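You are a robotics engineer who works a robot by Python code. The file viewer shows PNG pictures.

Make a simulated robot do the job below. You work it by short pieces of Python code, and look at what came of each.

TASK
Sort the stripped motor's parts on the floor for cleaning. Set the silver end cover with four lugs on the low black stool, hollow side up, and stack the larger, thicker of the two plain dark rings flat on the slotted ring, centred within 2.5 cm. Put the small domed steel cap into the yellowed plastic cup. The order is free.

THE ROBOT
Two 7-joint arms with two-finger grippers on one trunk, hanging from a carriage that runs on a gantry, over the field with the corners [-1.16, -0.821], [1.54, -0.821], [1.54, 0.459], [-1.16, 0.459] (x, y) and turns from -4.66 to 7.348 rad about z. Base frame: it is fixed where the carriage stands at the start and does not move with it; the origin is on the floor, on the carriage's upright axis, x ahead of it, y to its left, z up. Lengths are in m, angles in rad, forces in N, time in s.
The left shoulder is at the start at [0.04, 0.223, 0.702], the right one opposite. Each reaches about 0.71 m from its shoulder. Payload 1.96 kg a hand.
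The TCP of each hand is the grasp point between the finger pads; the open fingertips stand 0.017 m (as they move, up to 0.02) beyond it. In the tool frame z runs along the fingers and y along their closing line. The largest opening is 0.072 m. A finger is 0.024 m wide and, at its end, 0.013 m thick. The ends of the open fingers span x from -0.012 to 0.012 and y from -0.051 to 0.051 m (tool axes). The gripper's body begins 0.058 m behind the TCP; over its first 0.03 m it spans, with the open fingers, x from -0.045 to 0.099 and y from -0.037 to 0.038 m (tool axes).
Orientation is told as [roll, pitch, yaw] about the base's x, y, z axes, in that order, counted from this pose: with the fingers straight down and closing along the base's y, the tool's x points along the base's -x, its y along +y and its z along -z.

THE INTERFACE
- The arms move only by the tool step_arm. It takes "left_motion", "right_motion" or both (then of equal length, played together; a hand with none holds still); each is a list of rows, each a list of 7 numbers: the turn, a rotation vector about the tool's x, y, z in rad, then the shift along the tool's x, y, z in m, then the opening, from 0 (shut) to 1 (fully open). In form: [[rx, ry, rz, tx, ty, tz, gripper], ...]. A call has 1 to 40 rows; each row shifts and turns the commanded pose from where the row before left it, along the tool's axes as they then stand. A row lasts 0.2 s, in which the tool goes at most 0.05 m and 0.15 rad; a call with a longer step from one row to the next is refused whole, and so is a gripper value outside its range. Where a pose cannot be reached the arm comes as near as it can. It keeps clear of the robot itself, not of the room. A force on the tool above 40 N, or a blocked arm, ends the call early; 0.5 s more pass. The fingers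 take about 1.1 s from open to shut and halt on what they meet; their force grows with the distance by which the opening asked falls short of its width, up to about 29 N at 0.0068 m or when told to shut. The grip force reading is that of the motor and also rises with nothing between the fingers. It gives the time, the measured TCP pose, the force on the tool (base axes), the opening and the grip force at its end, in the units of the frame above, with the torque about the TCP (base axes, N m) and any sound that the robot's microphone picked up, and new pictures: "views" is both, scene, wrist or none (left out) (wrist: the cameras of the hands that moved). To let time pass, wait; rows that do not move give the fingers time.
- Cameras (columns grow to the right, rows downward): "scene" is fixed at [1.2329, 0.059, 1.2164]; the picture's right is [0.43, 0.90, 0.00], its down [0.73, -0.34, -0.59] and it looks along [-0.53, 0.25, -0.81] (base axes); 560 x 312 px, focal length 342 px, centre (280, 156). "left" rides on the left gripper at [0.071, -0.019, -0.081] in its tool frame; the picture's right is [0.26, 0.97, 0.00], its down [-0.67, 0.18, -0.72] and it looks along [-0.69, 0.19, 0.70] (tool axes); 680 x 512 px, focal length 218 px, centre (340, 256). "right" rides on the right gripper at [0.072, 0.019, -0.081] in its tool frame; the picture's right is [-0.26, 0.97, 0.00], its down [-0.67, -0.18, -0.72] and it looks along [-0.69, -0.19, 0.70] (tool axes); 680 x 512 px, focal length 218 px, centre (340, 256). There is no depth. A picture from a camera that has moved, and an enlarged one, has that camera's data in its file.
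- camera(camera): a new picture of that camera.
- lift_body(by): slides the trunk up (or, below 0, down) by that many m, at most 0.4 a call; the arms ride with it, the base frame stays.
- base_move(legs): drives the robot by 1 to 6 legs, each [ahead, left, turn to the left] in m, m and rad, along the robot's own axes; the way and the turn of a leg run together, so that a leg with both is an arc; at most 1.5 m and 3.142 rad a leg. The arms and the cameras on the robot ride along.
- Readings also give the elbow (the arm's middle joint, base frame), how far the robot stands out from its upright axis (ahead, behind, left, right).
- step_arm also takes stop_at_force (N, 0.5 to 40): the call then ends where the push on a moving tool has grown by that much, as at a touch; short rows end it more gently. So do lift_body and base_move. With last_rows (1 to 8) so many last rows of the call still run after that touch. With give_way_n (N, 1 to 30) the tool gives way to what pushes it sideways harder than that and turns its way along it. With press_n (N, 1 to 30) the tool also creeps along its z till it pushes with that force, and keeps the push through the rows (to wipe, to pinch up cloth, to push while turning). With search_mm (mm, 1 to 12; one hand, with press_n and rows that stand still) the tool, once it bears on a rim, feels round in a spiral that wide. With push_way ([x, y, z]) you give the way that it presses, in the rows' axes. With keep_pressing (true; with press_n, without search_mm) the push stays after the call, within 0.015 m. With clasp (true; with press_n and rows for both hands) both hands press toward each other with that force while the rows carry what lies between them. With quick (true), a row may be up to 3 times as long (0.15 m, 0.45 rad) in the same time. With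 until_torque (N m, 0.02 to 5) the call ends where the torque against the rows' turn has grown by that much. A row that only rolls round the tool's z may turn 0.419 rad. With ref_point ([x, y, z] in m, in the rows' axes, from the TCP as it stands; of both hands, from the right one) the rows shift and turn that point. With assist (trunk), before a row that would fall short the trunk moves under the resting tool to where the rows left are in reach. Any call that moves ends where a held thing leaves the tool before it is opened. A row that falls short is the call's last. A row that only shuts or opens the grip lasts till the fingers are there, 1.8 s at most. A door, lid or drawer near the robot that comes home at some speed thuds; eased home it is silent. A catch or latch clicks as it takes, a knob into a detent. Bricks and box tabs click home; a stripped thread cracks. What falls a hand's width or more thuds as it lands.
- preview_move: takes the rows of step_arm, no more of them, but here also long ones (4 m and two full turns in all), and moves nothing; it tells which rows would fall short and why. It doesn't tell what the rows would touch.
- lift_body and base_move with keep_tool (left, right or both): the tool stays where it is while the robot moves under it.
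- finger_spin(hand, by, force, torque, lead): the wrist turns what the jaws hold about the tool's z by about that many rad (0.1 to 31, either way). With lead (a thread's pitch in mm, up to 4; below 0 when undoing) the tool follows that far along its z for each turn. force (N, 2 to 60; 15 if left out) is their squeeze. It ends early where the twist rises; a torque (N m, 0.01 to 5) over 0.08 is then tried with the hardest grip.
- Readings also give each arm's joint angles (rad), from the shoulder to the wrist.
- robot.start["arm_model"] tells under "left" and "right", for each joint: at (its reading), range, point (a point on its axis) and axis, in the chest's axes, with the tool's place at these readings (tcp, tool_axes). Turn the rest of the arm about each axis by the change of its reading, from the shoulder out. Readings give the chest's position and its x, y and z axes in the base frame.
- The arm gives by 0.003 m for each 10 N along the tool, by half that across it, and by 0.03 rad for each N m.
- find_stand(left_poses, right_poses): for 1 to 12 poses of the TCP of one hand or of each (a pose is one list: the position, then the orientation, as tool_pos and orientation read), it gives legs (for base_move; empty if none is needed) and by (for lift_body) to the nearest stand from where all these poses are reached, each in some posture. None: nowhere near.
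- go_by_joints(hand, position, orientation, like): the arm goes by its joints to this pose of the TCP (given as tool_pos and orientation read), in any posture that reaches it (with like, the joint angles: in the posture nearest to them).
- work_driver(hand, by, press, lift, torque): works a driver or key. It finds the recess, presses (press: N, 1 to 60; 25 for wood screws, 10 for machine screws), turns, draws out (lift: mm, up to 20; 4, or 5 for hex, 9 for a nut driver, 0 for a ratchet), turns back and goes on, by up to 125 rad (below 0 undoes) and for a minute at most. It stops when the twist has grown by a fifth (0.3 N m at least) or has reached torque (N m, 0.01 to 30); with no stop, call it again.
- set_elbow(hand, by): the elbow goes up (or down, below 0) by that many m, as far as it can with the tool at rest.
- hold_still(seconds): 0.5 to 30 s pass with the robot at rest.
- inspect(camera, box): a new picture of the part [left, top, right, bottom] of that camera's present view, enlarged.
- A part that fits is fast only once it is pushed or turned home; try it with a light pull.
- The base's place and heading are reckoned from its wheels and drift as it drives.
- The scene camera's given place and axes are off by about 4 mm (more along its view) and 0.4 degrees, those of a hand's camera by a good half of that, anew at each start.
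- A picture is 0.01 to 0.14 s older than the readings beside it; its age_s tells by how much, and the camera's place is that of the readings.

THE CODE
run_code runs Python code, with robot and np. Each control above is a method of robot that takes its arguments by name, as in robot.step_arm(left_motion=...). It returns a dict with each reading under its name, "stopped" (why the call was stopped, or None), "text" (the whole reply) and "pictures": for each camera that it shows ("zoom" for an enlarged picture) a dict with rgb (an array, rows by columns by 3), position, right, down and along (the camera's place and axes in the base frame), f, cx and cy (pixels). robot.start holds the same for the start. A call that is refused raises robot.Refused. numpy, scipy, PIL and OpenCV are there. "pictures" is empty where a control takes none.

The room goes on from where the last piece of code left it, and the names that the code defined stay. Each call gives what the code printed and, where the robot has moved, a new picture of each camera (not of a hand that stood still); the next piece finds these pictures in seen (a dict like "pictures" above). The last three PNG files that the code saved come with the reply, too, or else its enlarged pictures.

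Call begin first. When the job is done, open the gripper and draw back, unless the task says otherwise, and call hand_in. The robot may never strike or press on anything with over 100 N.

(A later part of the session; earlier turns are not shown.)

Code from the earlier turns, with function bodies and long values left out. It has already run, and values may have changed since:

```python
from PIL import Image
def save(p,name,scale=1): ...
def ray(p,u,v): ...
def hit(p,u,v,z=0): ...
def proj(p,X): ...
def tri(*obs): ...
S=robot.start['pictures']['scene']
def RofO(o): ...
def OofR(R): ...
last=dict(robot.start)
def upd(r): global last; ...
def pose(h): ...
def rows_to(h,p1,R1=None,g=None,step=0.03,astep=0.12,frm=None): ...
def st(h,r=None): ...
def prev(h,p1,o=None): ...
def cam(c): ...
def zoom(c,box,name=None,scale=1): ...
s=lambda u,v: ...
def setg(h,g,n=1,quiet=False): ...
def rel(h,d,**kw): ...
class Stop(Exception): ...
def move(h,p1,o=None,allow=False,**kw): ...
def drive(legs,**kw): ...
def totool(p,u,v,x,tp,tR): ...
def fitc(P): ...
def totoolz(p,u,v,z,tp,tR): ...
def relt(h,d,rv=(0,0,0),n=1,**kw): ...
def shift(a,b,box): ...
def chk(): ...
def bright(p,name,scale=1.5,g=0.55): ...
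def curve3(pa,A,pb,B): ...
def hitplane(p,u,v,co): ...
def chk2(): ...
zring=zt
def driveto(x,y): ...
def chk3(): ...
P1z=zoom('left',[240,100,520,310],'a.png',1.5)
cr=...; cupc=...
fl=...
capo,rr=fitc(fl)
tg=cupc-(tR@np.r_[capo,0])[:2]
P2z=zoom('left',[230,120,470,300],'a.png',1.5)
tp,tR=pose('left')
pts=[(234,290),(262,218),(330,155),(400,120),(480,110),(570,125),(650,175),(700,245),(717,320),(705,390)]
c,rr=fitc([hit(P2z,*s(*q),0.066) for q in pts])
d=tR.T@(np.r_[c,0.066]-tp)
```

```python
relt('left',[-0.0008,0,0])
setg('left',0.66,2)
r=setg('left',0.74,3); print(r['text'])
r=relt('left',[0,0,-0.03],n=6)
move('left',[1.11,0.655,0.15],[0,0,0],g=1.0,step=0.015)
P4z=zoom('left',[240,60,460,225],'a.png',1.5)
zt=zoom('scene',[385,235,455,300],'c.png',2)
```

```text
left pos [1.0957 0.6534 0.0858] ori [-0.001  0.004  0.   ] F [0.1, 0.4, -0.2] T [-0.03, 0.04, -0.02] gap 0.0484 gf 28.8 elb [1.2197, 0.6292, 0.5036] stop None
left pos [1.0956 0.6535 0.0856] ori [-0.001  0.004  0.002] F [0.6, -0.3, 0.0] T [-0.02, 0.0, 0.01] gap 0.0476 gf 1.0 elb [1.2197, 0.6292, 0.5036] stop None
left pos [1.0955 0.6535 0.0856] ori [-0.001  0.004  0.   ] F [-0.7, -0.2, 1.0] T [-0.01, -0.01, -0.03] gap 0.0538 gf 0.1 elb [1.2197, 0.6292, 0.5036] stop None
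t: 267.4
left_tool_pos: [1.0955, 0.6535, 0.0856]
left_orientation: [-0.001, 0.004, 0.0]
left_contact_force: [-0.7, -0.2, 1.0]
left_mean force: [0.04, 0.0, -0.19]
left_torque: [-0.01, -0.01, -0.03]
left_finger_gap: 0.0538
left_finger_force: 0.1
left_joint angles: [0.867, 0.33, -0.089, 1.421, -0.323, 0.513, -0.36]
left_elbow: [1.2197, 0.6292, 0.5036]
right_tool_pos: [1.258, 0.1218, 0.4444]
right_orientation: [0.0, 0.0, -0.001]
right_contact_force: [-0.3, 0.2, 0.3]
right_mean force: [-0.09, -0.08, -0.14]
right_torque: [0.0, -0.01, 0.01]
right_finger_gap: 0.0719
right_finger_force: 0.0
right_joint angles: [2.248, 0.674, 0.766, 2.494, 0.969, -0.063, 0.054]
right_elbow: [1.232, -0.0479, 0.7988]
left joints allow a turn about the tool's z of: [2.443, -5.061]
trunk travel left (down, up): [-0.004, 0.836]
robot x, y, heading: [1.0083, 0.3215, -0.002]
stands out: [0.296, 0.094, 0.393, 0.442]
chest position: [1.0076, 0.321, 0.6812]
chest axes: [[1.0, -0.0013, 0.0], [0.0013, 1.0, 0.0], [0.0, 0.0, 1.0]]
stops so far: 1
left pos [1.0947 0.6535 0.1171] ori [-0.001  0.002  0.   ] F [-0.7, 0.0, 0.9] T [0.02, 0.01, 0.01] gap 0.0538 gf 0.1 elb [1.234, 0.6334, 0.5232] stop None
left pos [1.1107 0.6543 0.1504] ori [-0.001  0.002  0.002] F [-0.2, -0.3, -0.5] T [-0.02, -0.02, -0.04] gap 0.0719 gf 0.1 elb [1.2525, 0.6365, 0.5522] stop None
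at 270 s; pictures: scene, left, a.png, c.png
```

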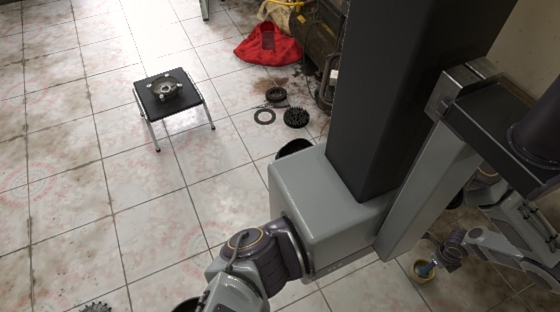

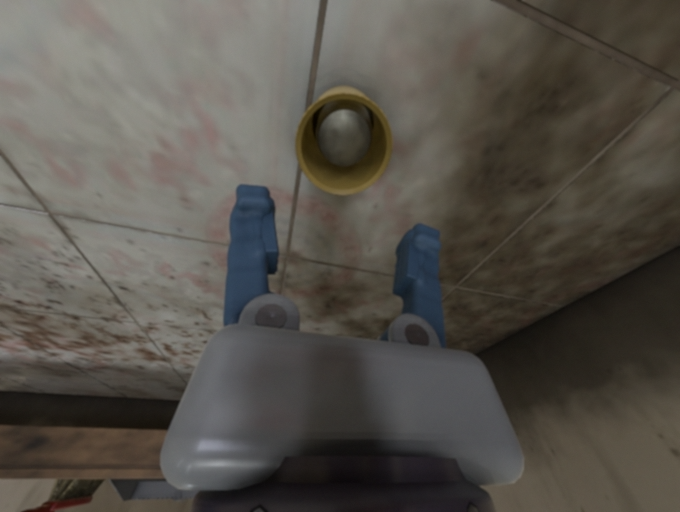

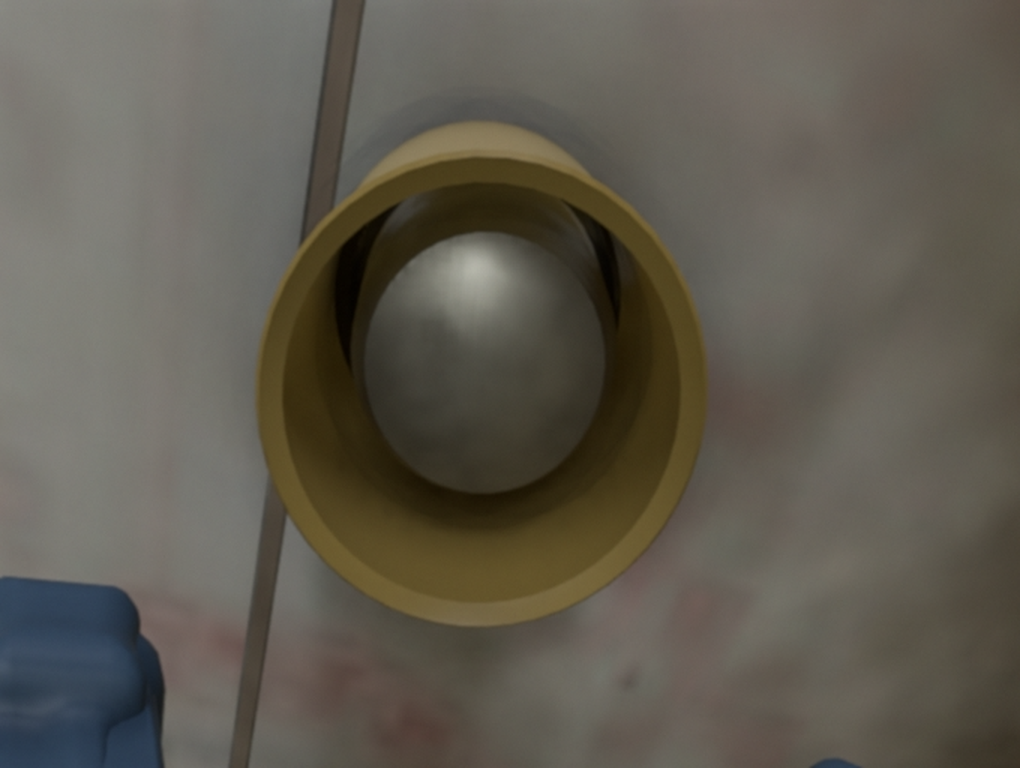

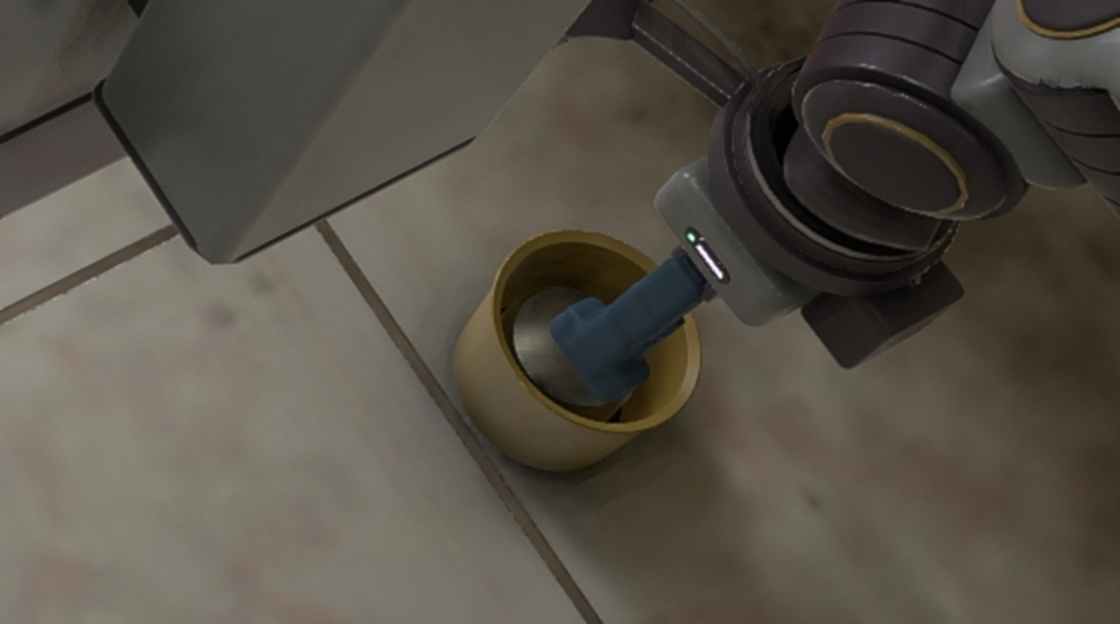

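```python
move('left',[1.17,0.56,0.33],[0,0,0])
driveto(1.01,-0.2)
driveto(0.2,-0.45)
upd(robot.hold_still(seconds=3))
za=zoom('scene',[245,62,315,120],'a.png',2)
print('ring creep px',shift(zring,za,(200,135,320,222)))
zb_=zoom('scene',[120,45,230,150],'b.png',2)
Sf=cam('scene')
A=np.asarray(S['rgb']).astype(np.uint8);B=np.asarray(Sf['rgb']).astype(np.uint8)
Image.fromarray(np.vstack([A,B])).resize((1008,1123),Image.LANCZOS).save('c.png')
```

```text
left pos [1.1692 0.5597 0.3309] ori [ 0.003 -0.005 -0.001] F [-1.1, -0.3, -0.1] T [0.02, -0.01, 0.01] gap 0.0719 gf 0.1 elb [1.1782, 0.764, 0.6171] stop None
left pos [1.1726 0.04   0.3304] ori [ 0.005 -0.005  0.   ] F [0.2, 0.7, -0.5] T [-0.02, 0.02, 0.01] gap 0.0719 gf 0.1 elb [1.1813, 0.239, 0.6168] stop None
base [1.0122, -0.2008, 0.001]
left pos [ 0.3529 -0.2136  0.3289] ori [ 0.004 -0.003  0.   ] F [-0.3, -0.4, -0.4] T [0.05, -0.04, -0.02] gap 0.0719 gf 0.1 elb [0.3604, -0.0102, 0.6168] stop None
base [0.191, -0.4513, 0.002]
ring creep px (0, 0, 0.98)
at 285 s; pictures: scene, right, left, a.png, b.png, c.png
```

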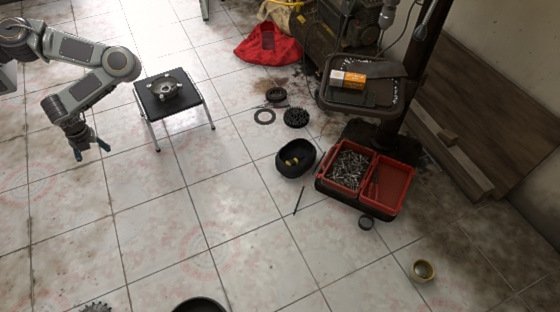

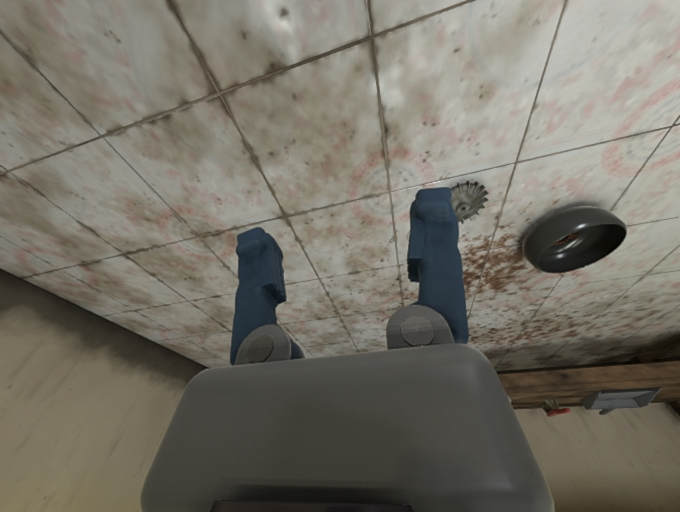

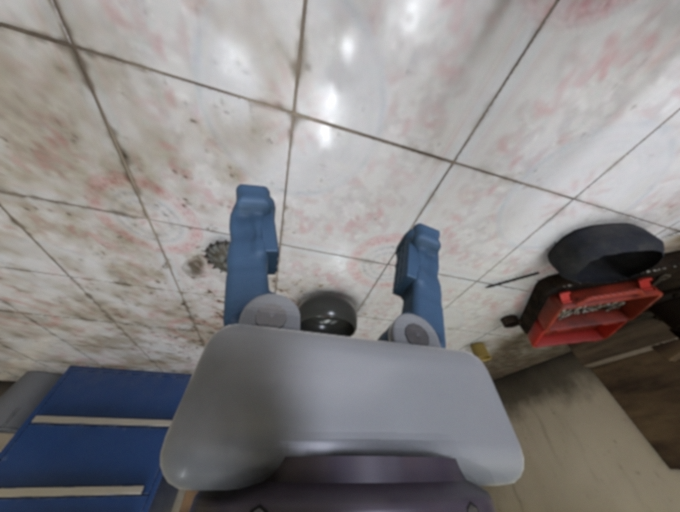

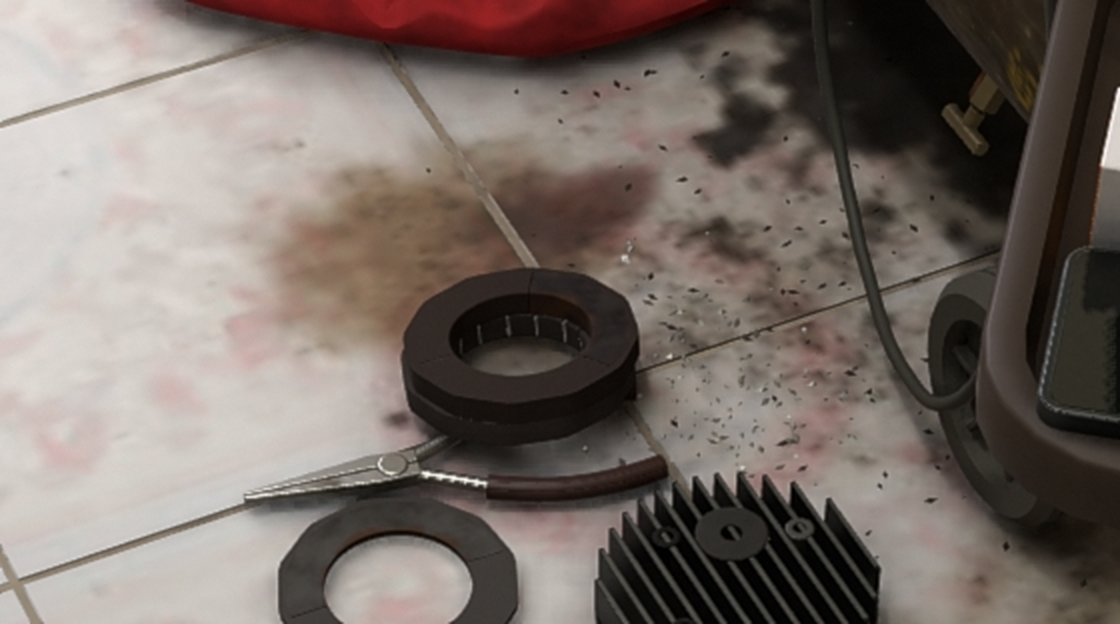

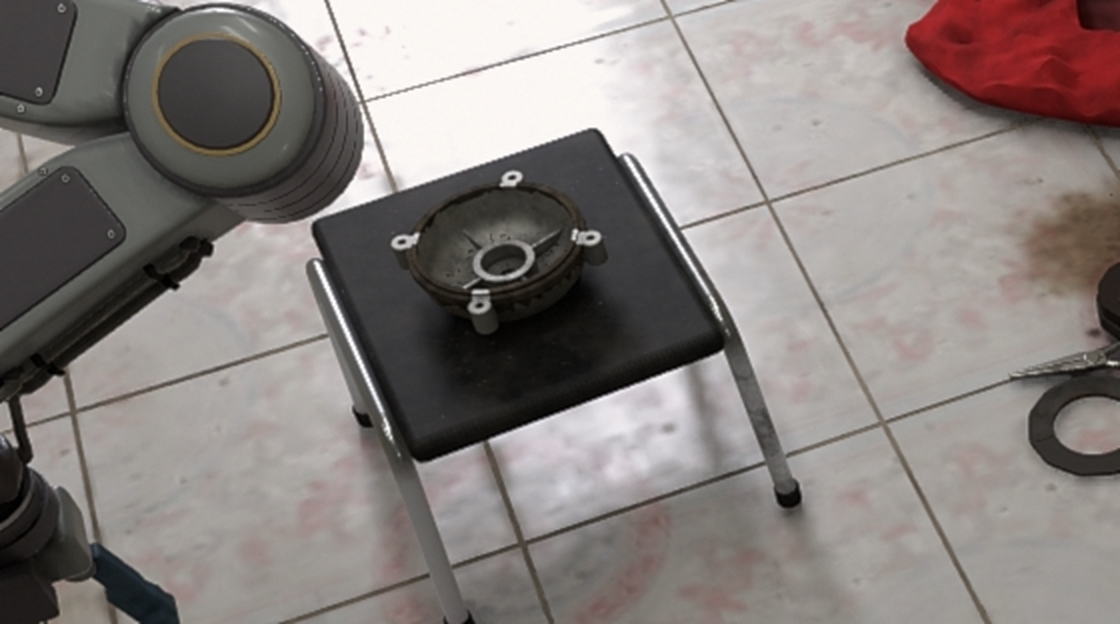

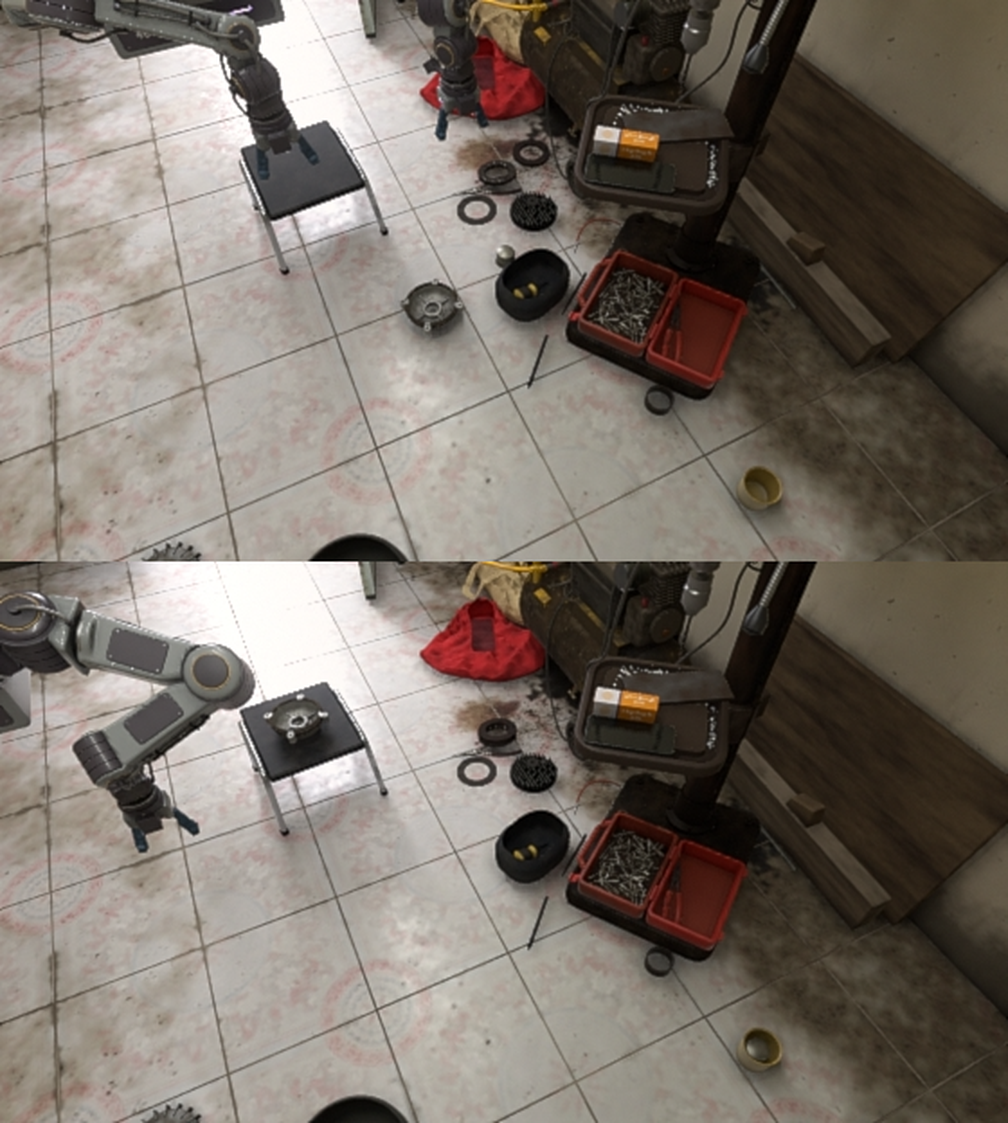

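Request:
hand_in()

```text
Handed in.
```

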